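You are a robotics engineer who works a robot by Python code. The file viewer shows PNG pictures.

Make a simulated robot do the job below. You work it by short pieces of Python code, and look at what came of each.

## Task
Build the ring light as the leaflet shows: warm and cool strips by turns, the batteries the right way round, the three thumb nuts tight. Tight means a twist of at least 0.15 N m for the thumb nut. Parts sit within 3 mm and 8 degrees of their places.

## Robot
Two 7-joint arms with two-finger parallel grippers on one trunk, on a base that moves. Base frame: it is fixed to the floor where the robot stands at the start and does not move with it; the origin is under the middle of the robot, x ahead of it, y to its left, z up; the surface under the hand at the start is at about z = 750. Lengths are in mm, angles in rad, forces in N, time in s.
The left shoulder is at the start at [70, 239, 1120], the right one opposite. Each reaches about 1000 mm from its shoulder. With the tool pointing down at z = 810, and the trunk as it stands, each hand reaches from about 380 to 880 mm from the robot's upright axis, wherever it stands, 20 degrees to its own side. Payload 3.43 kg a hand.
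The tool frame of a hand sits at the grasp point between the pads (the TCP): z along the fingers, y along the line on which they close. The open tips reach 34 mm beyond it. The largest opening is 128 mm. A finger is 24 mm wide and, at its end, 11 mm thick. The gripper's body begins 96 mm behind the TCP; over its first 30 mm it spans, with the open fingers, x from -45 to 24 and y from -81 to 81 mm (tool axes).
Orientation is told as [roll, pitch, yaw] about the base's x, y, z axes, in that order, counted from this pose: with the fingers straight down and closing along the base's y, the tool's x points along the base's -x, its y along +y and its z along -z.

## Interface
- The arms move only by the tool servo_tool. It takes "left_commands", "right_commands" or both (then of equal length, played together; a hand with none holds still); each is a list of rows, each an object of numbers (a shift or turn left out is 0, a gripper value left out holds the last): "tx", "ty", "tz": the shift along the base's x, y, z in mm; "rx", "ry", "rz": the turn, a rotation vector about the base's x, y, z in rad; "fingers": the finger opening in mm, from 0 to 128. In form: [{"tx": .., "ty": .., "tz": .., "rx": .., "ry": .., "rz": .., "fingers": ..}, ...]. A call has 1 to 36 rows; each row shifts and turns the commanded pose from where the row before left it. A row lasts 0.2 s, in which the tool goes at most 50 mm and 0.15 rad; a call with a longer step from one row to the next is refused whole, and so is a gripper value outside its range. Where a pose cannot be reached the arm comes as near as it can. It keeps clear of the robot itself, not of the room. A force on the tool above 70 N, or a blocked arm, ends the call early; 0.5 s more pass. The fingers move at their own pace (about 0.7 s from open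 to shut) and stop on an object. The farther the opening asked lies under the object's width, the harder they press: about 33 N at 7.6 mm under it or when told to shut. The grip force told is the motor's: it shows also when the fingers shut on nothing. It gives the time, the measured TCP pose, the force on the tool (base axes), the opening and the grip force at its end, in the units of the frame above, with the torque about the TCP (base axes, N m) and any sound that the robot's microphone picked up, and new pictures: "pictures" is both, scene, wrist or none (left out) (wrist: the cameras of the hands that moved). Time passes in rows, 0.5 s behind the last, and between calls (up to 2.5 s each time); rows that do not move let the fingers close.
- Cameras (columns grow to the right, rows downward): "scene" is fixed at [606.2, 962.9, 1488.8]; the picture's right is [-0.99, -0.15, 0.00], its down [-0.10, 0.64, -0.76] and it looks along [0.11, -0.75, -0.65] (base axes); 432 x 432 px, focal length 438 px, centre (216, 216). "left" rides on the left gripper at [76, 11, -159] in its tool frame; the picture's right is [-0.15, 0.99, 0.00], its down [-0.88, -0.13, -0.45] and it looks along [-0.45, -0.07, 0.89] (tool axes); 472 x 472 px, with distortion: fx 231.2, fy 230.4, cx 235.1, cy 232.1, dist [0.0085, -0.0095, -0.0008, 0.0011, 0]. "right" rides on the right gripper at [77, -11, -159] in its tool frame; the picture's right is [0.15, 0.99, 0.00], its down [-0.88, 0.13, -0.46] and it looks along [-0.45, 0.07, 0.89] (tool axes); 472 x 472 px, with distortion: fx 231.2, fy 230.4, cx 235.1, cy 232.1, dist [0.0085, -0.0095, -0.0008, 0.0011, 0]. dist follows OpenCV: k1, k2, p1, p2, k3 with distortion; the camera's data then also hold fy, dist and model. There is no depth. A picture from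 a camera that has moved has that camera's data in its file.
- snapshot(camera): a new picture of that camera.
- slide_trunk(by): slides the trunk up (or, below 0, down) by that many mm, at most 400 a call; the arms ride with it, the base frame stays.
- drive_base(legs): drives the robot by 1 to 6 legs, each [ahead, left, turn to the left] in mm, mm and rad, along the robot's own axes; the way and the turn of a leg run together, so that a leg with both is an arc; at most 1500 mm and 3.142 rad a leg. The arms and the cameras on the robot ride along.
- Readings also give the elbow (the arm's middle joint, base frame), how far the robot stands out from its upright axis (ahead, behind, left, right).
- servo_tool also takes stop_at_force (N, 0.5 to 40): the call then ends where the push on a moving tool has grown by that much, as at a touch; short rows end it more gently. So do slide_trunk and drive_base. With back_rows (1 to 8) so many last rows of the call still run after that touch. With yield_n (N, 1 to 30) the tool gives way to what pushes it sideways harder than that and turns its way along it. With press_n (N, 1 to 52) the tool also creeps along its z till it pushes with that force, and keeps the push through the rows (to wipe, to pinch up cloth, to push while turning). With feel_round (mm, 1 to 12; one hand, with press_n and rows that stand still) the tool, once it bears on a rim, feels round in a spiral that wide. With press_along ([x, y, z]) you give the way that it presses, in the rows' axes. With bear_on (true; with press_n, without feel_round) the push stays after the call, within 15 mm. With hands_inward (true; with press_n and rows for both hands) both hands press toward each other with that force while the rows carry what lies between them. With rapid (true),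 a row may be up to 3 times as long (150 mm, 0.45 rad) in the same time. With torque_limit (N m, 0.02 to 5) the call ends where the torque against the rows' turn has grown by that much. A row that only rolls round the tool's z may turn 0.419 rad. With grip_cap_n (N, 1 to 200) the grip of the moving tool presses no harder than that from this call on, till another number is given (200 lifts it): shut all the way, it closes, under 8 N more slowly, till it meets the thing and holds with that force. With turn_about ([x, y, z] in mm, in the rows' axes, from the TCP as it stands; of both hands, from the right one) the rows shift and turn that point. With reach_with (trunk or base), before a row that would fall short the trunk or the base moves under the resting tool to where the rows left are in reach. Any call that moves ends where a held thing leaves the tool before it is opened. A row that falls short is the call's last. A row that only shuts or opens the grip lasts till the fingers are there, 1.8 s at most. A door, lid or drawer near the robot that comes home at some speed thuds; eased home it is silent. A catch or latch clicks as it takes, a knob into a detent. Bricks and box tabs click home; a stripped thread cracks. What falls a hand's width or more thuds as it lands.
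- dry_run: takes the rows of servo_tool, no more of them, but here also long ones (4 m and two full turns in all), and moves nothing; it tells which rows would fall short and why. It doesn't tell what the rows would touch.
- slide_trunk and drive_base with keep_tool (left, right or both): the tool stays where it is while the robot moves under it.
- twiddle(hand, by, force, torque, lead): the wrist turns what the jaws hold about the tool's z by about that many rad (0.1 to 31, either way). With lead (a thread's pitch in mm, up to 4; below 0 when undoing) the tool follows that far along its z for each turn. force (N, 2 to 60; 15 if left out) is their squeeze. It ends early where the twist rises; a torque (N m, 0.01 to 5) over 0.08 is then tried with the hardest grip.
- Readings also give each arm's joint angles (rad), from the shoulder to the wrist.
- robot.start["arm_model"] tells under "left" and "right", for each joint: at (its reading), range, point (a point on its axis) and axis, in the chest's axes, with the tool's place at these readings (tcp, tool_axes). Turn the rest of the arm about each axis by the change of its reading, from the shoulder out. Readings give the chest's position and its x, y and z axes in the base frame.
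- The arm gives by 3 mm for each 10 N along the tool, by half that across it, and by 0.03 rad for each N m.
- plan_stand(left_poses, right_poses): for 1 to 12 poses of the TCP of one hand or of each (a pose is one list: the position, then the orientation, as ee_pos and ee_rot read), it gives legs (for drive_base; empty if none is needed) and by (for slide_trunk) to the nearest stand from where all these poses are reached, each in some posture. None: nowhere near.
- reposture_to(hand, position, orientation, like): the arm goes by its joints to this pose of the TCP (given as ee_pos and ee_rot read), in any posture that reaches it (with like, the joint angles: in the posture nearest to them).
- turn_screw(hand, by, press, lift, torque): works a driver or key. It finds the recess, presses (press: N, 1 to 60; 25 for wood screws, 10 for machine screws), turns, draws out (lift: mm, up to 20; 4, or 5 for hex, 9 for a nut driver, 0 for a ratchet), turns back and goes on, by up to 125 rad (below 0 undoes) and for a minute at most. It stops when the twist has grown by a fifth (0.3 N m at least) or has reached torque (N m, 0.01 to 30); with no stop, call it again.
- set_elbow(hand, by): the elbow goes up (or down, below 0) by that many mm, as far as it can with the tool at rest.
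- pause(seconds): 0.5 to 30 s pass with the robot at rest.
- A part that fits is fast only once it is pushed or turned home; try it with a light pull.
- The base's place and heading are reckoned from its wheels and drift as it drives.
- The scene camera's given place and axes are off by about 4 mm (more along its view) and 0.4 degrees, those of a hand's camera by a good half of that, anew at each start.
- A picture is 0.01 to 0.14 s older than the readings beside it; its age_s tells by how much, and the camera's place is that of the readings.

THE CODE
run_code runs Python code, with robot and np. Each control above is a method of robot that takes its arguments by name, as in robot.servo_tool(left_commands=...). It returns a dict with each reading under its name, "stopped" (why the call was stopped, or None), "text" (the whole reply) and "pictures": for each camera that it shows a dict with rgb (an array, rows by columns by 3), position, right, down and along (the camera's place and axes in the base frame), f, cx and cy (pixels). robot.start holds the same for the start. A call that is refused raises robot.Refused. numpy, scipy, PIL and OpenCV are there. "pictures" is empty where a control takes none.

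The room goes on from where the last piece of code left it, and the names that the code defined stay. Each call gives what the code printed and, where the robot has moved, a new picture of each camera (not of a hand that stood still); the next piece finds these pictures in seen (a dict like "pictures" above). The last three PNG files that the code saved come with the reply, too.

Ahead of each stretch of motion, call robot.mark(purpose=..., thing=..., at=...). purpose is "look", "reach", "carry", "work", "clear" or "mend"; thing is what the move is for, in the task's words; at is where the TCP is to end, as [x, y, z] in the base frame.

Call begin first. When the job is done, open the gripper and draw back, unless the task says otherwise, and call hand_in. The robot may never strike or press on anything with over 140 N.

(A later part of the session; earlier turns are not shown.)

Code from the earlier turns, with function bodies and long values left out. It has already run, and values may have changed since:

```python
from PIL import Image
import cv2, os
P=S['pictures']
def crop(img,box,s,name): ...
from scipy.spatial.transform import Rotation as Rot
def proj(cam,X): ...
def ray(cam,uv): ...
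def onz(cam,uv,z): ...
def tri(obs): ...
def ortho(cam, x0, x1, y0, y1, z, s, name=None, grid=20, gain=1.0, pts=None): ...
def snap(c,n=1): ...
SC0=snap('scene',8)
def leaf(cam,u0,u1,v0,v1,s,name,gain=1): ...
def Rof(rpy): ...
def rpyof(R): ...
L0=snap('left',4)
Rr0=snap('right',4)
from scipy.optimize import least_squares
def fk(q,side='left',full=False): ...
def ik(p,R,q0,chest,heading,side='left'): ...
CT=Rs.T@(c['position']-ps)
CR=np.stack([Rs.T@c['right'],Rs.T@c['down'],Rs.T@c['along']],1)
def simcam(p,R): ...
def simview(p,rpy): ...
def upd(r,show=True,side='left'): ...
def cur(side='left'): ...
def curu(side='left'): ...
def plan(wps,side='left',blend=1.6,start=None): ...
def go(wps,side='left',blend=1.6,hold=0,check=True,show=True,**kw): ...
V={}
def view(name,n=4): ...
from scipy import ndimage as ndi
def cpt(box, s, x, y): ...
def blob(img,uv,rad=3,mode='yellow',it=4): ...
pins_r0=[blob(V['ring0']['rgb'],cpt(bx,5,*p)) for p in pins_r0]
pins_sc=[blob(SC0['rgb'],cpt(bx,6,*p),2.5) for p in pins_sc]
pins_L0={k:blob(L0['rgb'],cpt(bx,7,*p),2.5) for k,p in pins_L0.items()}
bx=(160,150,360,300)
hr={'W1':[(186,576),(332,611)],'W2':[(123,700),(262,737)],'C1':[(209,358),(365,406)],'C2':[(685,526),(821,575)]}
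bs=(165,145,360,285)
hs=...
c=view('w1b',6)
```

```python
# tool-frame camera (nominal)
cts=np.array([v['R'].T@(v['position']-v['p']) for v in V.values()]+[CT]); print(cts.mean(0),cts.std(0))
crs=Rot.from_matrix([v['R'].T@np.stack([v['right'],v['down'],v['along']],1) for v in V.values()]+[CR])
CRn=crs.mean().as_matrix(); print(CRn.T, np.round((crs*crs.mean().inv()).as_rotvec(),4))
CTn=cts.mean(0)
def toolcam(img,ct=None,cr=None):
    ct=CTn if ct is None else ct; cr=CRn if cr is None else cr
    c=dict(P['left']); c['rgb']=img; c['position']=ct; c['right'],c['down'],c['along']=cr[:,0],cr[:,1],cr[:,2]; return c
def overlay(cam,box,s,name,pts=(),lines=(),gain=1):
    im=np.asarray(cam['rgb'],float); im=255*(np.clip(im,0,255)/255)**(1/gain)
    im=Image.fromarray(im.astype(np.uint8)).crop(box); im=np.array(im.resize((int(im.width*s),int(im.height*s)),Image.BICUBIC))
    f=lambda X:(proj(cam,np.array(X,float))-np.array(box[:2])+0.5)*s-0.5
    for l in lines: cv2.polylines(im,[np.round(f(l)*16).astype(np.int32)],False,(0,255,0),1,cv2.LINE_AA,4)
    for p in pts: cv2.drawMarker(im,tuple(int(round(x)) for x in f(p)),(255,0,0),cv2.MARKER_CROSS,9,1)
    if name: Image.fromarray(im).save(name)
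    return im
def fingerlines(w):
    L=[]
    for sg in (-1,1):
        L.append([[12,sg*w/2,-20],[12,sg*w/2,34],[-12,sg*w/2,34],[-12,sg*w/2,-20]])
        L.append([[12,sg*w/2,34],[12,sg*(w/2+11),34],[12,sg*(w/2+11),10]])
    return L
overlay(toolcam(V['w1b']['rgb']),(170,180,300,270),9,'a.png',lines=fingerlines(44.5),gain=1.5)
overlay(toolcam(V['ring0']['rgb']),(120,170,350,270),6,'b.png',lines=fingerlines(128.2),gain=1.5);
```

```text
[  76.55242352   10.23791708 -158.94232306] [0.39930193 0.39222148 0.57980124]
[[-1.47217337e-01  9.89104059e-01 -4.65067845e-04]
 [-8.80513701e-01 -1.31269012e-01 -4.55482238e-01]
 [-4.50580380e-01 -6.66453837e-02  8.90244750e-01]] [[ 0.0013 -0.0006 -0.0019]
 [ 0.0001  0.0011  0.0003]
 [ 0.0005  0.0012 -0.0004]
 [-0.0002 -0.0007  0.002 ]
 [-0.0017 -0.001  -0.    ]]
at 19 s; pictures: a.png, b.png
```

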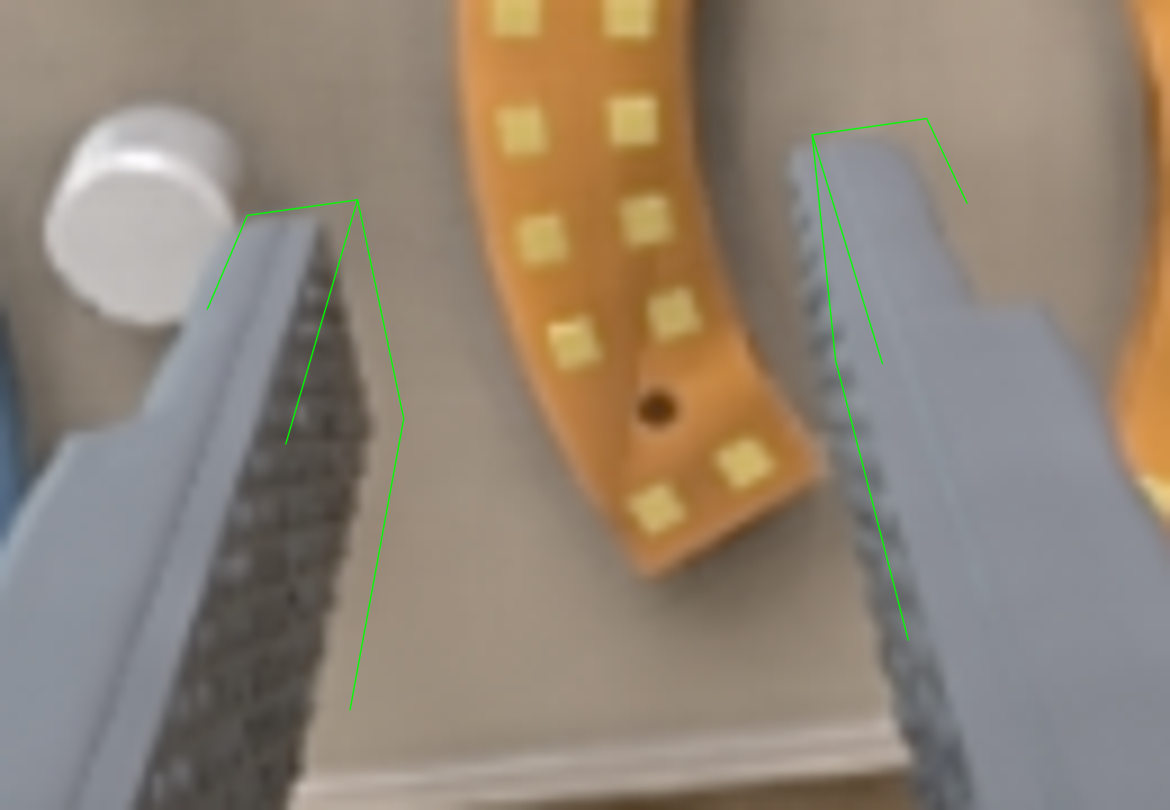

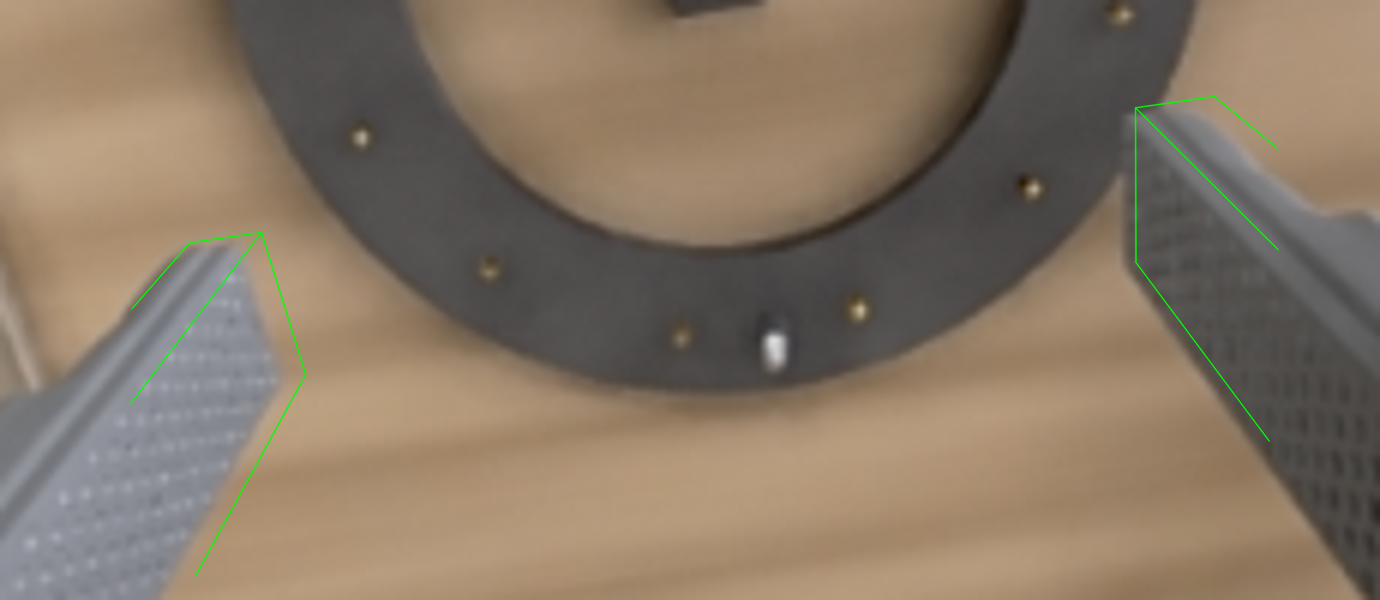

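```python
FO=[(44.5,-1,1,cpt((170,180),9,318,218)),(44.5,-1,-1,cpt((170,180),9,370,422)),(44.5,1,1,cpt((170,180),9,790,148)),
    (128.2,-1,1,cpt((120,170),6,236,243)),(128.2,-1,-1,cpt((120,170),6,280,378)),(128.2,1,1,cpt((120,170),6,1123,117)),(128.2,1,-1,cpt((120,170),6,1126,262))]
def fres(ct,cr,dw,hw):
    c=toolcam(None,ct,cr); return np.concatenate([proj(c,[sx*hw,sg*(w+dw)/2,34])-uv for w,sg,sx,uv in FO])
s=least_squares(lambda x:fres(CTn+x[:3],CRn,x[3],x[4]),[0,0,0,0,12.]); print(np.round(s.x,2),np.round(s.fun,2))
CTc=CTn+s.x[:3]; CRc=CRn.copy()
def pose_of(v,mode='mix'):
    M=np.stack([v['right'],v['down'],v['along']],1)
    Rc_=Rot.from_matrix(M@CRn.T).as_matrix(); pc=v['position']-Rc_@CTn
    if mode=='cam': return pc,Rc_
    if mode=='read': return v['p'],v['R']
    return (pc+v['p'])/2,Rot.from_matrix([Rc_,v['R']]).mean().as_matrix()
def wcam(v,mode='mix',ct=None,cr=None):
    p,R=pose_of(v,mode); ct=CTc if ct is None else ct; cr=CRc if cr is None else cr
    return toolcam(v['rgb'],p+R@ct,R@cr)
# strip model
def strip_model(Rh=108,dh=16.,dr=6.,a=(3.,9.3,23.3),hl=1.0):
    pts=[]
    for t in (-dh,dh): pts.append([Rh*np.cos(np.radians(t))-Rh,Rh*np.sin(np.radians(t)),0])
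    for t in (-a[2],-a[1],-a[0],a[0],a[1],a[2]):
        for rr in (Rh-dr,Rh+dr): pts.append([rr*np.cos(np.radians(t))-Rh,rr*np.sin(np.radians(t)),hl])
    return np.array(pts)   # origin: middle of centre line on the top face, x outward
def place2(m,x,y,z,th): return m@Rot.from_euler('z',th).as_matrix().T+np.array([x,y,z])
def strip_obs(cam,X,col):
    out=[]
    for i,p in enumerate(X):
        uv=proj(cam,p); sc_=cam['f']/((p-cam['position'])@cam['along'])
        if i<2: b=blob(cam['rgb'],uv,3.8*sc_,'-R' if col=='w' else '-B')
        else: b=blob(cam['rgb'],uv,5*sc_,'G' if col=='w' else 'R')
        out.append(b)
    return np.array(out)
STR={'W1':[571.9,-71.2,762,np.pi-0.139],'W2':[646,-95,762,-0.172],'W3':[693.3,-106,762,-0.172],'C1':[487,-70,762,-0.17],'C3':[753,-101,762,np.pi-0.18]}
use={('w1a','W1'):range(14),('w1b','W1'):range(14),('w1a','W3'):range(14),('w1b','W3'):range(14),('w1a','C3'):range(14),('w1b','C3'):range(14),
     ('w1a','W2'):[0,1]+list(range(4,14)),('w1b','W2'):[0,1]+list(range(4,14)),('w1a','C1'):[0,1]+list(range(4,14)),('w1b','C1'):[0,1]+list(range(4,14))}
OB={}
for (vn,sn),idx in use.items():
    OB[vn,sn]=strip_obs(V[vn],place2(strip_model(),*STR[sn]),sn[0].lower())
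names=list(STR)
for mode in ['cam','read','free']:
    def res(x):
        m=strip_model(x[0],x[1],x[2],x[3:6],x[6]); out=[]
        for (vn,sn),idx in use.items():
            i=names.index(sn); c=wcam(V[vn],'mix' if mode=='free' else mode)
            if mode=='free' and vn=='w1b':
                dR=Rot.from_rotvec(x[-3:]).as_matrix(); c=toolcam(None,c['position']+x[-6:-3],dR@np.stack([c['right'],c['down'],c['along']],1))
            out.append((proj(c,place2(m,x[8+3*i],x[9+3*i],x[7],x[10+3*i]))-OB[vn,sn])[list(idx)].ravel())
        out.append(x[-6:-3]*0.2/0.7);out.append(x[-3:]*0.2/0.002)
        return np.concatenate(out)
    x0=np.r_[108,16,6,3,9.3,23.3,1,762,np.concatenate([[STR[n][0],STR[n][1],STR[n][3]] for n in names]),np.zeros(6)]
    s=least_squares(res,x0,loss='soft_l1',f_scale=0.3); print(mode,np.sqrt((s.fun**2).mean()).round(3),np.round(s.x,3))
```

```text
[-0.27  2.77  2.07  1.19 11.26] [ 0.42 -0.24 -0.31  0.05  0.17  0.12 -0.02  0.02 -0.16 -0.13  0.1  -0.01
 -0.24  0.18]
cam 0.267 [ 1.06507e+02  1.59890e+01  6.00200e+00  3.31100e+00  1.00270e+01
  2.20390e+01  5.30000e-01  7.63114e+02  5.74861e+02 -7.08040e+01
  3.00200e+00  6.47990e+02 -9.39670e+01 -1.73000e-01  6.94522e+02
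 -1.05344e+02 -1.73000e-01  4.90589e+02 -7.02710e+01 -1.71000e-01
  7.53629e+02 -1.00692e+02  2.96300e+00  0.00000e+00  0.00000e+00
  0.00000e+00  0.00000e+00  0.00000e+00  0.00000e+00]
read 0.271 [ 1.05014e+02  1.59570e+01  5.90000e+00  3.30600e+00  1.00200e+01
  2.20140e+01  4.64000e-01  7.67149e+02  5.75282e+02 -6.95580e+01
  3.00100e+00  6.47267e+02 -9.22720e+01 -1.73000e-01  6.93102e+02
 -1.03421e+02 -1.72000e-01  4.92440e+02 -6.91660e+01 -1.71000e-01
  7.51306e+02 -9.87780e+01  2.96400e+00  0.00000e+00  0.00000e+00
  0.00000e+00  0.00000e+00  0.00000e+00  0.00000e+00]
free 0.121 [ 1.07620e+02  1.59460e+01  6.04800e+00  3.30400e+00  1.00140e+01
  2.20040e+01  5.33000e-01  7.61269e+02  5.74409e+02 -7.09010e+01
  3.00200e+00  6.48151e+02 -9.42310e+01 -1.73000e-01  6.95080e+02
 -1.05673e+02 -1.73000e-01  4.89426e+02 -7.03980e+01 -1.71000e-01
  7.54703e+02 -1.00942e+02  2.96300e+00 -4.53000e-01  5.49000e-01
  7.70000e-02  1.00000e-03 -0.00000e+00 -0.00000e+00]
at 19 s; pictures: none, as the robot has not moved
```

```python
SM=strip_model(107.5,16,6.03,(3.32,10.0,22.0),0.55)
for i,n in enumerate(names): STR[n]=[s.x[8+3*i],s.x[9+3*i],s.x[7],s.x[10+3*i]]
def grip(f,side='left',n=1,**kw):
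    return upd(robot.servo_tool(**{side+'_commands':[dict(fingers=float(f))]*n},**kw),True,side)
r=go([dict(p=[574.4,-70.9,788.5],a=[0,0,-1.71],v=12)],stop_at_force=4)
if not r['stopped']:
    r=grip(0)
c=view('w1g',6)
crop(c['rgb'],(160,110,320,290),6,'a.png')
```

```text
t 21.5 stop None pos [573.0, -70.3, 788.1] rot [-0.002, 0.009, -1.706] F [0.1, -0.5, -1.1] M [0.04, 0.0, -0.02] w 44.5 gf 0.2
   q [1.447, 0.33, -1.665, 1.848, 1.419, -1.48, -0.002] chest [50.5, 4.1, 1118.4] base [47.1, 7.1, -0.172]
    left joints allow a turn about the tool's z of : [2.967, -3.142]
   rows 5 err [-1.4  0.6 -0.4] [-0.002  0.009  0.004]
t 22.6 stop None pos [573.1, -70.2, 788.4] rot [0.001, 0.007, -1.703] F [1.6, 0.1, 2.6] M [-0.04, -0.03, 0.03] w 25.4 gf 32.9
   q [1.447, 0.33, -1.665, 1.848, 1.417, -1.48, 0.0] chest [50.5, 4.2, 1118.4] base [47.1, 7.1, -0.172]
    left_mean force : [0.38, 0.18, 1.58]
    right_mean force : [0.42, 0.11, -0.2]
    left joints allow a turn about the tool's z of : [2.967, -3.142]
at 23 s; pictures: scene, left, a.png
```

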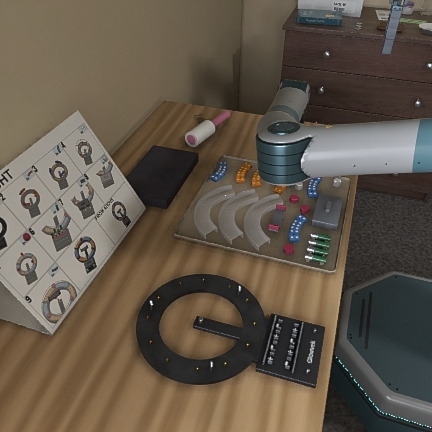

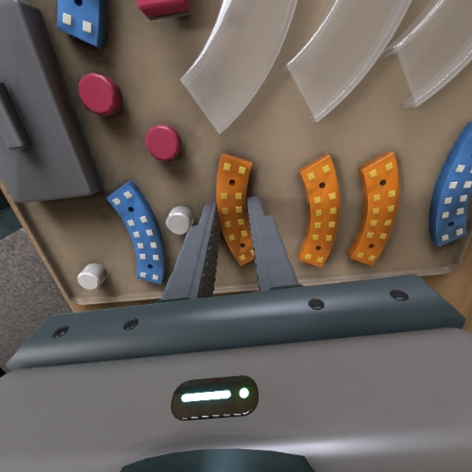

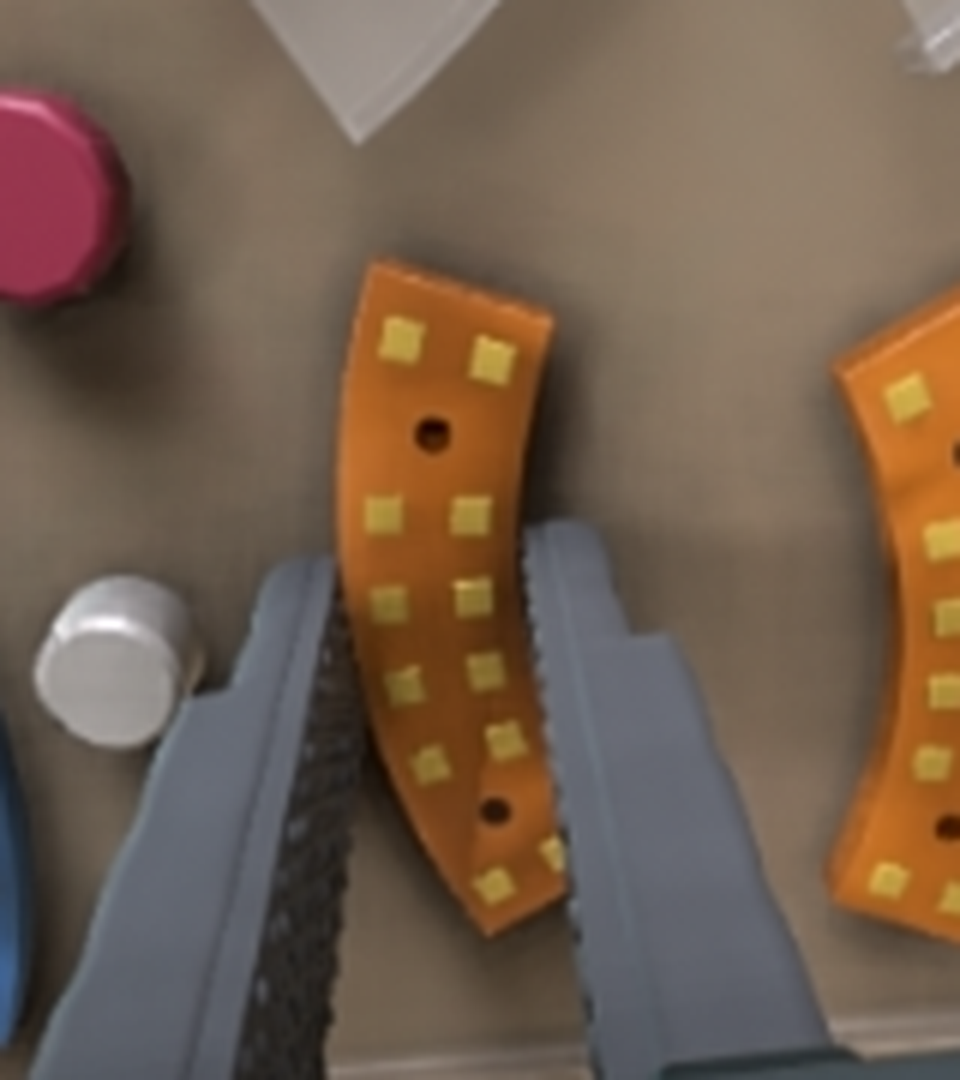

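```python
def fit_inhand_strip(v,col,idx=None,x0=None,sg=-1):
    # strip frame -> tool frame; sg: tool y of the strip's outward direction
    c=toolcam(v['rgb'],CTc,CRc)
    Rb=np.array([[0,sg,0],[sg,0,0],[0,0,-1.]]).T
    x=np.array([0,0,27,0,0,0.]) if x0 is None else x0
    T=lambda x:(x[:3],Rot.from_rotvec(x[3:]).as_matrix()@Rb)
    for it in range(3):
        t,R=T(x); X=SM@R.T+t; ob=strip_obs(c,X,col)
        ii=[i for i in range(14) if not (X[i,0]<-35 and abs(X[i,1]*sg)>10)] if idx is None else idx
        def res(x):
            t,R=T(x); return np.r_[(proj(c,SM@R.T+t)-ob)[ii].ravel(),x[3:5]*0.15/0.02]
        s=least_squares(res,x,loss='soft_l1',f_scale=0.25); x=s.x
    print('in hand',np.round(x,4),'rms',np.sqrt((s.fun**2).mean()).round(3),len(ii))
    return T(x)
H=fit_inhand_strip(V['w1g'],'w')
PIN_ANG=np.radians(np.array([[60*k+14,60*k+46] for k in range(6)]).ravel())
c=wcam(V['ring0'])
def res(x): return (proj(c,np.stack([x[0]+107.5*np.cos(PIN_ANG+x[3]),x[1]+107.5*np.sin(PIN_ANG+x[3]),np.full(12,x[2])],1))-np.array(pins_r0)).ravel()
s=least_squares(res,[715,438,765,-0.16]); print(np.round(s.x,3),np.round(s.fun,2))
ortho(c,560,870,290,590,758,4,'a.png',20,gain=1.6);
```

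```text
in hand [-1.26320e+00 -8.92500e-01  2.82709e+01 -1.64000e-02 -3.06000e-02
 -1.04000e-02] rms 0.247 13
[ 7.14721e+02  4.40346e+02  7.66466e+02 -1.56000e-01] [ 0.09  0.21 -0.35 -0.07 -0.06 -0.18 -0.16  0.01 -0.03 -0.07  0.2   0.11
  0.03 -0.06 -0.16 -0.11  0.03 -0.16  0.06 -0.06  0.15  0.16  0.21  0.28]
at 23 s; pictures: a.png
```

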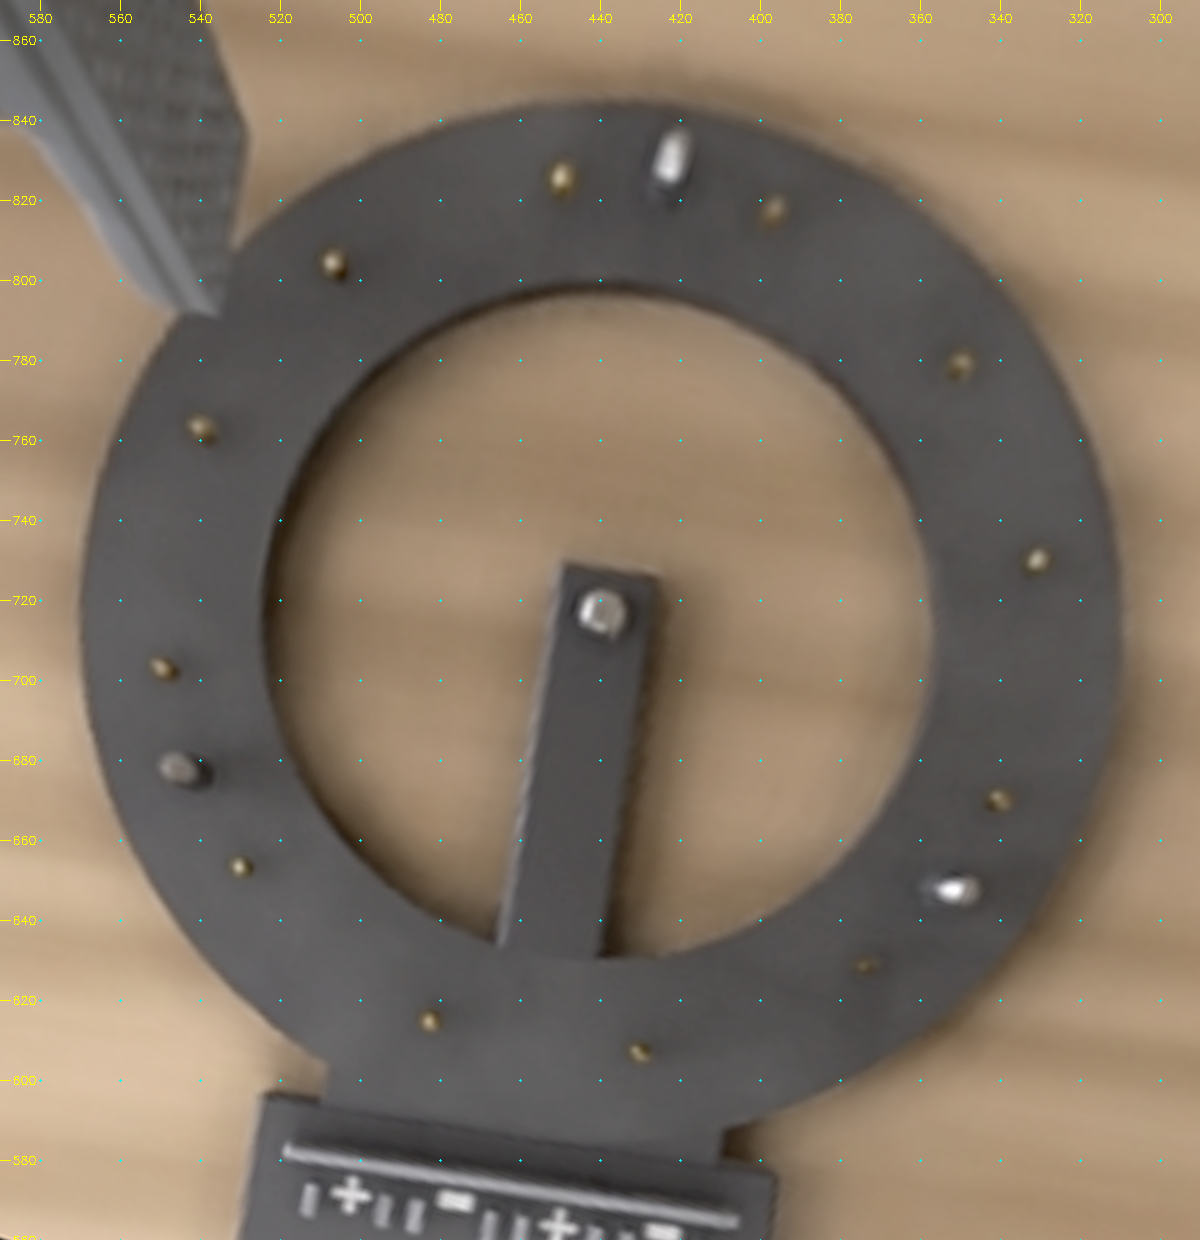

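```python
def blobg(g,cam,X,Rm,rad,it=4,thr=0.25):
    # centroid in the object's plane (axes Rm[:,0],Rm[:,1]) about X; returns pixel
    X=np.array(X,float); xs=np.linspace(-rad,rad,25); A,B=np.meshgrid(xs,xs); rr=np.hypot(A,B)
    for i in range(it):
        uv=proj(cam,X+A[...,None]*Rm[:,0]+B[...,None]*Rm[:,1])
        v=ndi.map_coordinates(g,[uv[...,1],uv[...,0]],order=1,mode='nearest')
        bg=np.median(v[(rr>0.88*rad)&(rr<=rad)]); w=(v-bg)*(rr<=rad); top=np.percentile(w[rr<0.4*rad],80)
        if top<=0: return proj(cam,X),0
        w=np.clip((w/top-thr)/(1-2*thr),0,1)
        X=X+((w*A).sum()*Rm[:,0]+(w*B).sum()*Rm[:,1])/w.sum()
    return proj(cam,X),w.sum()*(xs[1]-xs[0])**2
def strip_obs2(cam,t,R,col):
    im=np.asarray(cam['rgb'],float)+3
    g=im[...,1]/im[...,0] if col=='w' else im[...,0]/im[...,2]
    gh=-im[...,0] if col=='w' else -im[...,2]
    X=SM@R.T+t; o=[blobg(gh if i<2 else g,cam,X[i],R,4.2 if i<2 else 5.2) for i in range(14)]
    ob=np.array([a for a,b in o]); ar=np.array([b for a,b in o])
    ok=np.where(np.arange(14)<2,(ar>8)&(ar<28),(ar>17)&(ar<36))
    ok&=(ob>3).all(1)&(ob<468).all(1)
    return ob,ok,ar
def fit_inhand_strip(v,col,x0=None,sg=-1,verbose=False):
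    c=toolcam(v['rgb'],CTc,CRc)
    Rb=np.array([[0,sg,0],[sg,0,0],[0,0,-1.]]).T
    x=np.array([0,0,27,0,0,0.]) if x0 is None else x0
    T=lambda x:(x[:3],Rot.from_rotvec(x[3:]).as_matrix()@Rb)
    wt=np.r_[0.5,0.5,np.ones(12)][:,None]
    for it in range(4):
        ob,ok,ar=strip_obs2(c,*T(x),col)
        def res(x):
            t,R=T(x); return np.r_[((proj(c,SM@R.T+t)-ob)*wt)[ok].ravel(),x[3:5]*0.1/0.02]
        s=least_squares(res,x,loss='soft_l1',f_scale=0.15); x=s.x
    print('in hand',np.round(x,4),'rms',np.sqrt((s.fun**2).mean()).round(3),ok.sum())
    if verbose: print(np.round(ar,0),np.round(s.fun,2))
    return T(x)
H=fit_inhand_strip(V['w1g'],'w',verbose=True)
# bundle over the three tray views
use2=[('w1a',n) for n in ['W1','W2','W3','C1','C3']]+[('w1b',n) for n in ['W1','W2','W3','C1','C3']]+[('w1g',n) for n in ['W2','W3','C1']]
OB={}
for vn,sn in use2:
    a=STR[sn]; OB[vn,sn]=strip_obs2(wcam(V[vn]),np.array(a[:3]),Rot.from_euler('z',a[3]).as_matrix(),sn[0].lower())
vs=['w1a','w1b','w1g']
def pert(c,d): return toolcam(c['rgb'],c['position']+d[:3],Rot.from_rotvec(d[3:]).as_matrix()@np.stack([c['right'],c['down'],c['along']],1))
WC={vn:wcam(V[vn]) for vn in vs}
wt=np.r_[0.5,0.5,np.ones(12)][:,None]
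def res(x):
    m=strip_model(x[0],x[1],x[2],x[3:6],x[6]); out=[]; D=x[23:].reshape(-1,6)
    for (vn,sn) in use2:
        i=names.index(sn); c=pert(WC[vn],D[vs.index(vn)]); ob,ok,_=OB[vn,sn]
        out.append(((proj(c,place2(m,x[8+3*i],x[9+3*i],x[7],x[10+3*i]))-ob)*wt)[ok].ravel())
    out.append((D*np.r_[[0.1/0.4]*3,[0.1/0.002]*3]).ravel())
    return np.concatenate(out)
x0=np.r_[107.5,16,6,3.3,10,22,0.5,762,np.concatenate([[STR[n][0],STR[n][1],STR[n][3]] for n in names]),np.zeros(18)]
s=least_squares(res,x0,loss='soft_l1',f_scale=0.15); np.set_printoptions(suppress=True,linewidth=160); print(np.sqrt((s.fun**2).mean()).round(3),np.round(s.x[:23],3)); print(np.round(s.x[23:].reshape(-1,6),4))
for vn in vs: print(np.round(pose_of(V[vn],'cam')[0]-pose_of(V[vn])[0],2), np.round(Rot.from_matrix(pose_of(V[vn],'cam')[1]@pose_of(V[vn])[1].T).as_rotvec(),4))
```

```text
in hand [-1.07090e+00 -7.23900e-01  2.69872e+01  2.28000e-02 -3.00000e-04
 -8.90000e-03] rms 1.479 14
[16. 18. 28. 26. 29. 25. 30. 26. 30. 28. 30. 28. 28. 29.] [ 0.01 -0.02  0.28 -0.03  0.01 -0.06 -0.    0.02 -0.06  0.03  0.03  0.04
 -0.02 -0.1   0.   -0.05 -0.02  0.03  0.01  0.21  0.15 -0.01 -0.05 -0.07
 -7.96  1.41  0.08 -0.17  0.11 -0.  ]
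0.412 [ 107.102   16.019    6.057    3.301   10.022   22.063    0.732  761.655  575.099  -71.511    3.003  648.703  -94.892   -0.172  695.578 -106.345   -0.173
  490.463  -70.995   -0.169  755.167 -101.59     2.961]
[[ 0.1556 -0.3778 -0.0927 -0.0007 -0.0014 -0.    ]
 [-0.1028  0.1229  0.1937  0.0002 -0.0013 -0.0003]
 [-0.0494  0.2113 -0.0938 -0.0005 -0.0016  0.0004]]
[ 0.3  -0.13 -0.16] [0.0006 0.0002 0.0002]
[-0.19 -0.04 -0.13] [-0.0004 -0.     -0.001 ]
[ 0.13 -0.59  0.37] [ 0.0002  0.0013 -0.0006]
at 23 s; pictures: none, as the robot has not moved
```

```python
def fit_inhand_strip(v,col,x0=None,sg=-1,verbose=False):
    c=toolcam(v['rgb'],CTc,CRc)
    Rb=np.array([[0,sg,0],[sg,0,0],[0,0,-1.]]).T
    x=np.array([0,0,27,0,0,0.]) if x0 is None else x0
    T=lambda x:(x[:3],Rot.from_rotvec(x[3:]).as_matrix()@Rb)
    wt=np.r_[0.5,0.5,np.ones(12)][:,None]
    for it in range(5):
        ob,ok,ar=strip_obs2(c,*T(x),col)
        if it>=2:
            t,R=T(x); ok&=np.linalg.norm(proj(c,SM@R.T+t)-ob,axis=1)<0.8
        def res(x):
            t,R=T(x); return np.r_[((proj(c,SM@R.T+t)-ob)*wt)[ok].ravel(),x[3:5]*0.1/0.01]
        s=least_squares(res,x,loss='soft_l1',f_scale=0.15); x=s.x
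    print('in hand',np.round(x,4),'rms',np.sqrt((s.fun**2).mean()).round(3),ok.sum())
    if verbose: print(np.round(ar,0),np.round(s.fun,2))
    return T(x)
SM=strip_model(107.5,16,6.05,(3.31,10.02,22.04),0.7)
for i,n in enumerate(names): STR[n]=[s.x[8+3*i],s.x[9+3*i],s.x[7],s.x[10+3*i]]
H=fit_inhand_strip(V['w1g'],'w')
RING=np.array([714.7,440.3,760.,-0.156])
def Rz(t): return Rot.from_euler('z',t).as_matrix()
def toolfor(tw,Rw,H,yaw_near,level=True):
    R=Rw@H[1].T; a=rpyof(R); a[2]+=2*np.pi*np.round((yaw_near-a[2])/(2*np.pi))
    if level: a[:2]=0; R=Rof(a)
    return np.array(tw)-R@H[0],a
def slot(deg,ring=None,dz=8.5,R=107.5):
    g=RING if ring is None else ring; ph=g[3]+np.radians(deg)
    return np.array([g[0]+R*np.cos(ph),g[1]+R*np.sin(ph),g[2]+dz]),Rz(ph)
p,a=toolfor(*slot(150),H,-2.25); print(p,a)
robot.mark(purpose='carry',thing='warm strip 1',at=[float(x) for x in p])
p0,a0=curu()
r=go([dict(p=p0+[0,0,45],v=25),dict(p=p0+[10,60,85]),dict(p=p+[0,-40,75],a=a),dict(p=p+[0,0,40],v=25)],blend=2,hold=1)
c=view('w1h',6); H=fit_inhand_strip(c,'w')
crop(c['rgb'],(60,0,420,300),3.5,'a.png')
```

```text
in hand [-1.2971 -0.7809 27.7018  0.006  -0.0065 -0.0083] rms 0.075 13
[632.51072091 508.36801076 796.20183139] [ 0.          0.         -2.25870567]
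t 26.3 stop stopped in row 17 (left hand): the held thing left the tool; the commanded pose is now the measured one pos [630.8, 420.5, 870.4] rot [0.0, -0.007, -2.209] F [0.1, 0.2, 0.2] M [0.08, -0.01, -0.03] w 0.0 gf 23.7
   q [1.489, 1.354, -1.513, 1.881, 1.553, -1.552, -1.51] chest [49.0, 5.6, 1121.4] base [47.1, 7.2, -0.172]
    left joints allow a turn about the tool's z of : [1.396, -4.363]
    stopped in row 17 (left hand) : the held thing left the tool; the commanded pose is now the measured one
   rows 20 err [ -1.71 -87.87  34.2 ] [ 0.     -0.007   0.0497]
in hand [ 5.6346 -2.6274 14.3831  0.     -0.      0.0852] rms 0.0 0
at 26 s; pictures: scene, left, a.png
```

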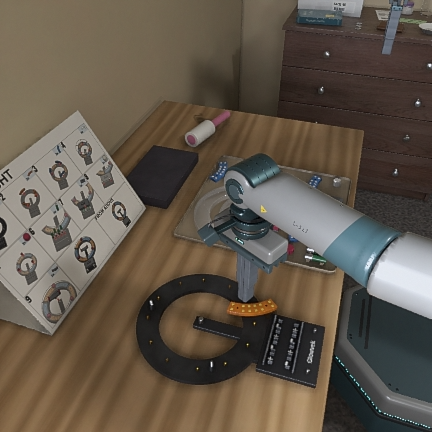

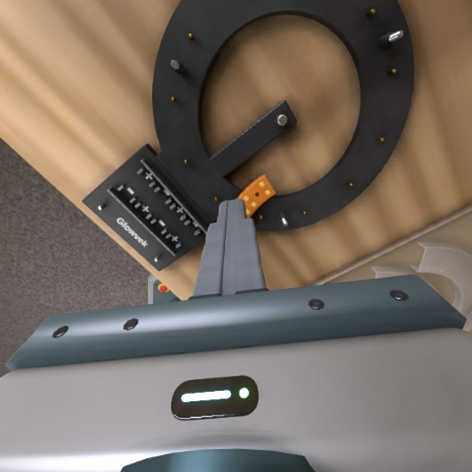

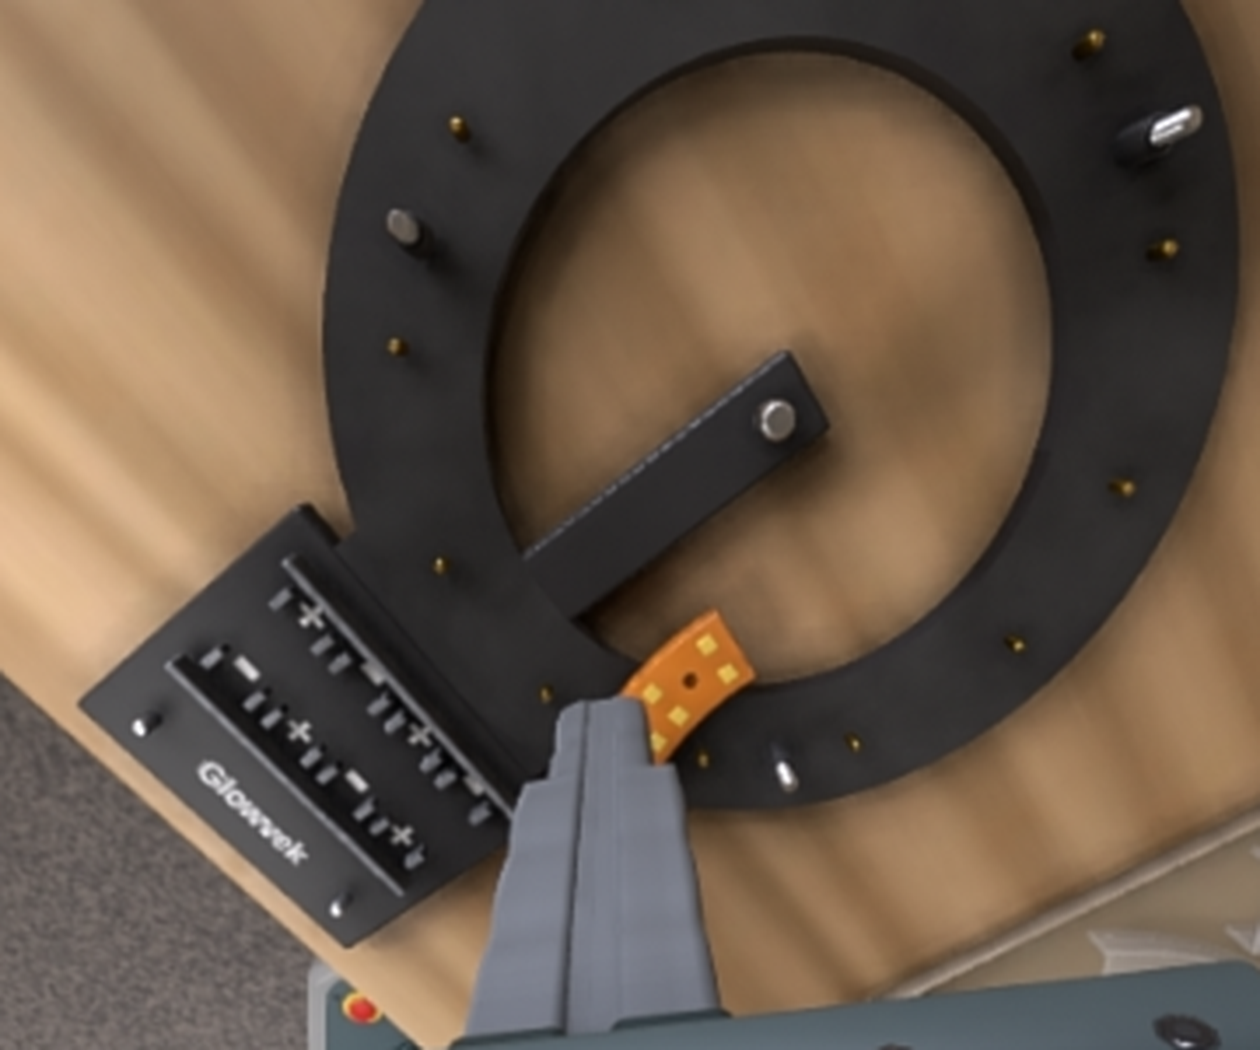

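```python
print(r['text'])
SC1=snap('scene',4)
crop(SC1['rgb'],(205,270,305,350),12,'a.png')
crop(V['w1h']['rgb'],(190,150,310,250),10,'b.png')
crop(V['w1g']['rgb'],(195,185,275,275),12,'c.png')
```

```text
time: 26.3
left_ee_pos: [630.8, 420.5, 870.4]
left_ee_rot: [0.0, -0.007, -2.209]
left_force: [0.1, 0.2, 0.2]
left_moment: [0.08, -0.01, -0.03]
left_grip_width: 0.0
left_grasp_force: 23.7
left_joint angles: [1.489, 1.354, -1.513, 1.881, 1.553, -1.552, -1.51]
left_elbow: [349.0, 614.6, 1113.1]
right_ee_pos: [308.6, -417.4, 1079.4]
right_ee_rot: [-0.001, 0.003, -0.17]
right_force: [0.5, -0.6, -0.8]
right_moment: [-0.03, 0.06, 0.05]
right_grip_width: 128.1
right_grasp_force: 0.2
right_joint angles: [1.99, 1.335, -1.311, 2.402, -0.984, 1.925, -1.955]
right_elbow: [117.5, -664.1, 1182.8]
left joints allow a turn about the tool's z of: [1.396, -4.363]
trunk travel left (down, up): [-602.0, 338.0]
robot x, y, heading: [47.1, 7.2, -0.172]
stands out: [573.0, 299.0, 722.0, 723.0]
chest position: [49.0, 5.6, 1121.4]
chest axes: [[0.9854, -0.1705, -0.0031], [0.1705, 0.9854, 0.0005], [0.003, -0.001, 1.0]]
stopped in row 17 (left hand): the held thing left the tool; the commanded pose is now the measured one
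at 26 s; pictures: a.png, b.png, c.png
```

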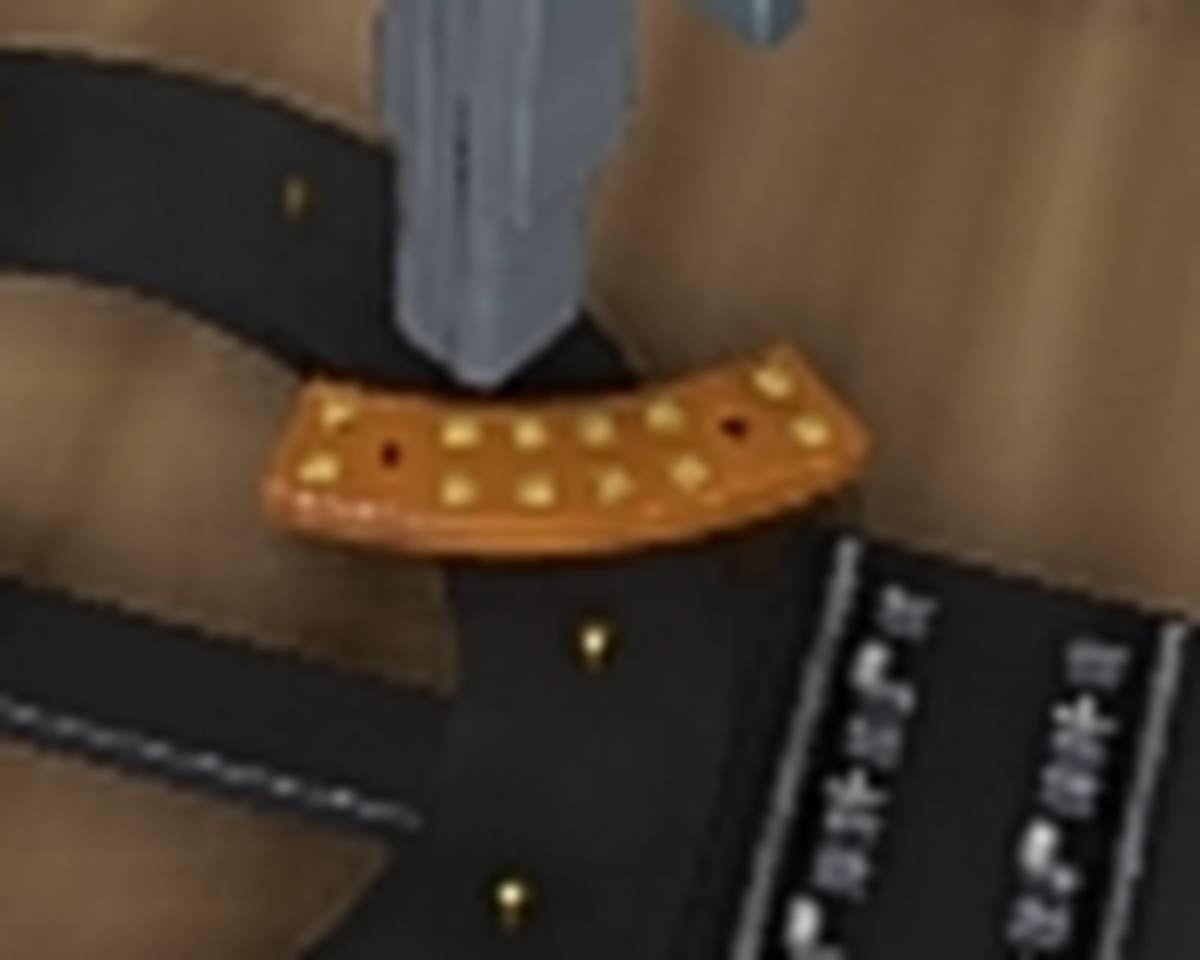

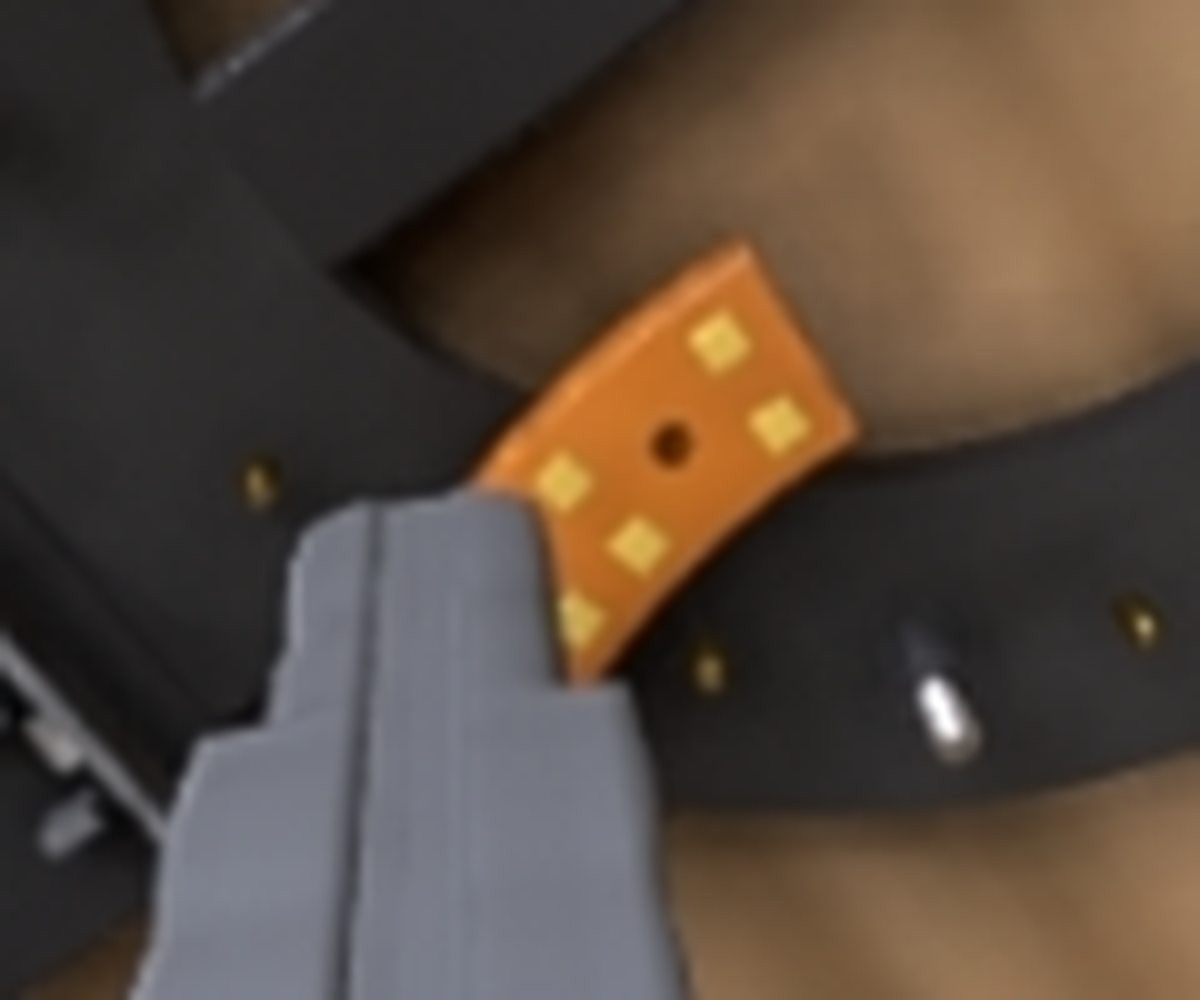

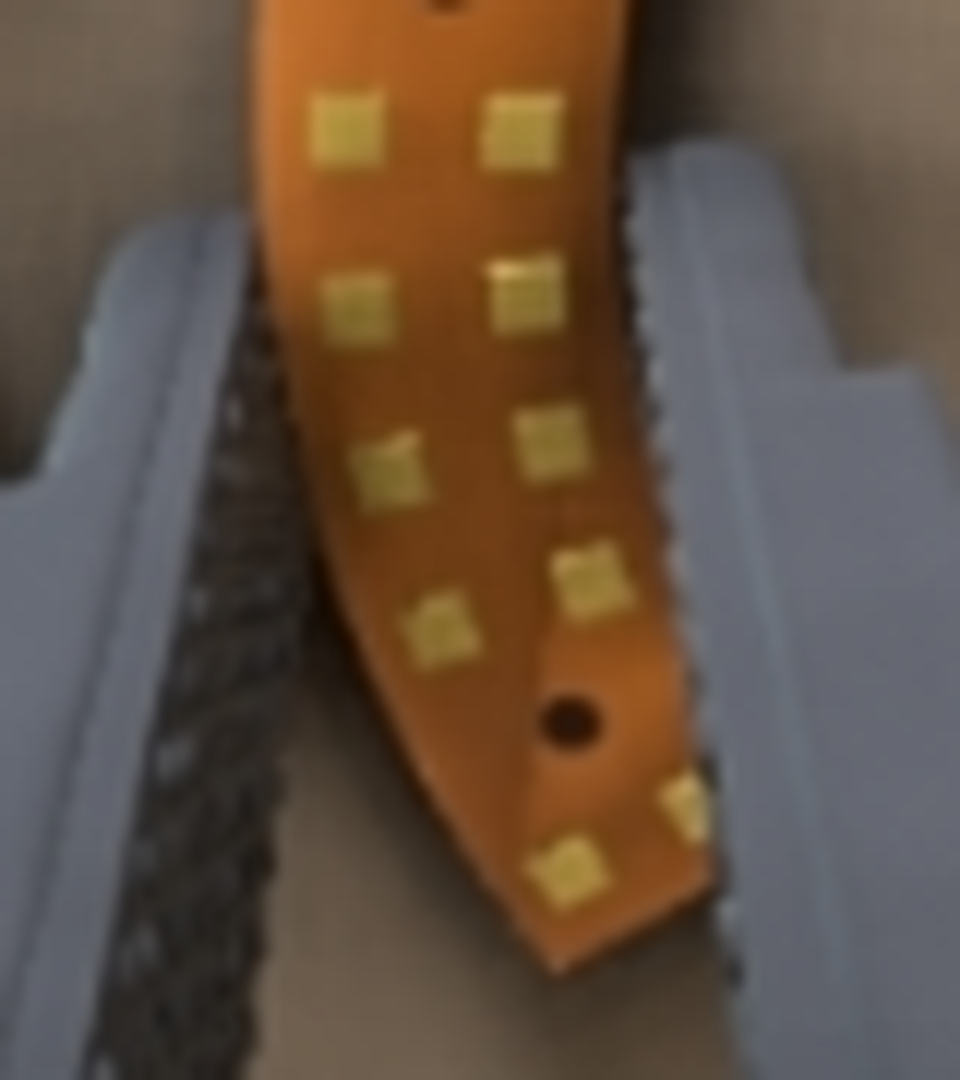

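```python
def lin(im): return np.asarray(im,float)
def edge_find(g,uv,n,rng=3.0,pol=1):
    # subpixel edge along n (unit, px); returns offset, strength
    ts=np.arange(-rng-2,rng+2.01,0.25); tt=np.stack([-n[:,1],n[:,0]],1)
    v=0
    for o in (-0.7,0,0.7):
        q=uv[:,None,:]+ts[None,:,None]*n[:,None,:]+o*tt[:,None,:]
        v=v+ndi.map_coordinates(g,[q[...,1],q[...,0]],order=1,mode='nearest')/3
    d=ndi.gaussian_filter1d(v,2.2,axis=1,order=1)*4
    d=d*pol if np.isscalar(pol) and pol!=0 else (np.abs(d) if np.isscalar(pol) else d*pol[:,None])
    d[:,:8]=-1e9; d[:,-8:]=-1e9
    k=d.argmax(1); i=np.arange(len(uv)); a,b,c_=d[i,k-1],d[i,k],d[i,k+1]
    okk=(a>-1e8)&(c_>-1e8); off=ts[k]+0.25*np.where(okk,0.5*(a-c_)/(a-2*b+c_-1e-9),0)
    return off,np.where(okk,b,0)
def samp(img,uv): return np.stack([ndi.map_coordinates(np.asarray(img,float)[...,k],[uv[:,1],uv[:,0]],order=1,mode='nearest') for k in range(3)],1)
def circ(g,r,ph,dz=0): return np.stack([g[0]+r*np.cos(ph+g[3]),g[1]+r*np.sin(ph+g[3]),np.full(len(ph),g[2]+dz)],1)
RG=dict(Ro=130.,Ri=85.,eb=0.)
def ring_obs(cam,g,rng=3.):
    img=np.asarray(cam['rgb'],float); G=img[...,0]; out=[]
    for key,sg in (('Ro',1),('Ri',-1)):
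        ph=np.radians(np.arange(0,360,2.)); ph=ph[np.abs(np.degrees(ph)-180)>(33 if sg>0 else 14)]
        X=circ(g,RG[key],ph); nw=(circ(g,RG[key]+sg,ph)-X)
        vis=((X-cam['position'])*nw).sum(1)>3     # wall hidden: silhouette is the top edge
        uv=proj(cam,X); t=proj(cam,circ(g,RG[key],ph+0.002))-uv; t/=np.linalg.norm(t,axis=1)[:,None]
        n=np.stack([-t[:,1],t[:,0]],1); n*=np.sign(((proj(cam,X+nw)-uv)*n).sum(1))[:,None]
        off,st=edge_find(G,uv,n,rng,1); e=uv+off[:,None]*n
        ci=samp(img,e-2.5*n); co=samp(img,e+2.5*n)
        ok=vis&(st>8)&(uv>6).all(1)&(uv<465).all(1)&(((X-cam['position'])@cam['along'])>50)
        ok&=(co[:,0]>1.2*co[:,2])&(co[:,1]>0.66*co[:,0])&(co[:,0]<2.3*co[:,2])&(np.abs(ci[:,0]-ci[:,2])<12)&(ci[:,0]<0.75*co[:,0])
        out.append((key,ph[ok],e[ok],n[ok]))
    return out
def ring_res(cam,g,obs,par):
    return np.concatenate([((proj(cam,circ(g,par[key],ph))-e)*n).sum(1)+par['eb'] for key,ph,e,n in obs])
def pin_obs(cam,g,hp=6.5):
    im=np.asarray(cam['rgb'],float); Y=im[...,0]+im[...,1]-2*im[...,2]; X=circ(g,107.5,PIN_ANG,hp); out=[]
    for i,x in enumerate(X):
        uv=proj(cam,x); dep=(x-cam['position'])@cam['along']
        if dep<50 or (uv<8).any() or (uv>463).any(): continue
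        rad=max(3,5*cam['f']/dep); b=blob(im,uv,rad)
        a=np.linspace(0,2*np.pi,16,endpoint=False); ringc=samp(im,b+(rad+1)*np.stack([np.cos(a),np.sin(a)],1))
        pk=ndi.map_coordinates(Y,[[b[1]],[b[0]]],order=1)[0]
        if pk>25 and np.abs(ringc[:,0]-ringc[:,2]).max()<16 and np.linalg.norm(b-uv)<3.5: out.append((i,b))
    return out
for vn in ['ring0','w1h']:
    c=wcam(V[vn]); g=RING.copy(); par=dict(RG)
    for it in range(3):
        ob=ring_obs(c,g); po=pin_obs(c,g)
        def res(x):
            par=dict(Ro=130.,Ri=x[4],eb=0); return np.r_[ring_res(c,x[:4],ob,par),np.concatenate([proj(c,circ(x[:4],x[6],PIN_ANG[[i]],x[5]))[0]-b for i,b in po])*0.5]
        s=least_squares(res,np.r_[g,85,6.5,107.5],loss='soft_l1',f_scale=0.15); g=s.x[:4]
    print(vn,np.round(s.x,3),[len(o[1]) for o in ob],len(po),np.sqrt((s.fun**2).mean()).round(3)); print(np.round(s.fun[-2*len(po):]*2,2))
# fallen strip
c=wcam(V['w1h']); bx=(190,150)
o={2:cpt(bx,10,780,425),3:cpt(bx,10,718,343),0:cpt(bx,10,671,445),4:cpt(bx,10,638,545),5:cpt(bx,10,563,483)}
bs=(205,270); o2={0:cpt(bs,12,390,455),1:cpt(bs,12,735,427)}
s=least_squares(lambda x:np.concatenate([proj(c,place2(SM,*x)[i])-uv for i,uv in o.items()]),[620,390,768,1.7]); print(s.x,np.round(s.fun,2))
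print([onz(SC1,u,768) for u in o2.values()],place2(SM,*s.x)[:2])
FS=s.x
```

```text
ring0 [  714.602   439.844   759.754    -0.157 -1055.249     6.611   107.487] [117, 0] 12 0.12
[-0.23  0.2  -0.69 -0.06 -0.41 -0.15 -0.53  0.06 -0.41 -0.01 -0.16  0.17 -0.32 -0.01 -0.48 -0.08 -0.28 -0.15 -0.24 -0.07 -0.15  0.15 -0.09  0.27]
w1h [ 715.311  437.043  761.95    -0.152 8072.583    5.373  108.12 ] [92, 0] 10 0.149
[-0.7   0.08  0.05 -0.12  0.1  -0.34 -0.04 -0.2  -0.12  0.1   0.15  0.25  0.21  0.39  0.2   0.01  0.27 -0.13 -0.55  0.05]
[615.90851019 393.73211109 770.53010772   1.82789572] [-0.1   0.01  0.09 -0.01 -0.1   0.    0.16  0.08 -0.05 -0.08]
[array([646.61591073, 403.61451652, 768.        ]), array([588.97629969, 388.97662342, 768.        ])] [[645.62450214 397.23908626 770.53010772]
 [588.31031873 382.17015275 770.53010772]]
at 26 s; pictures: none, as the robot has not moved
```

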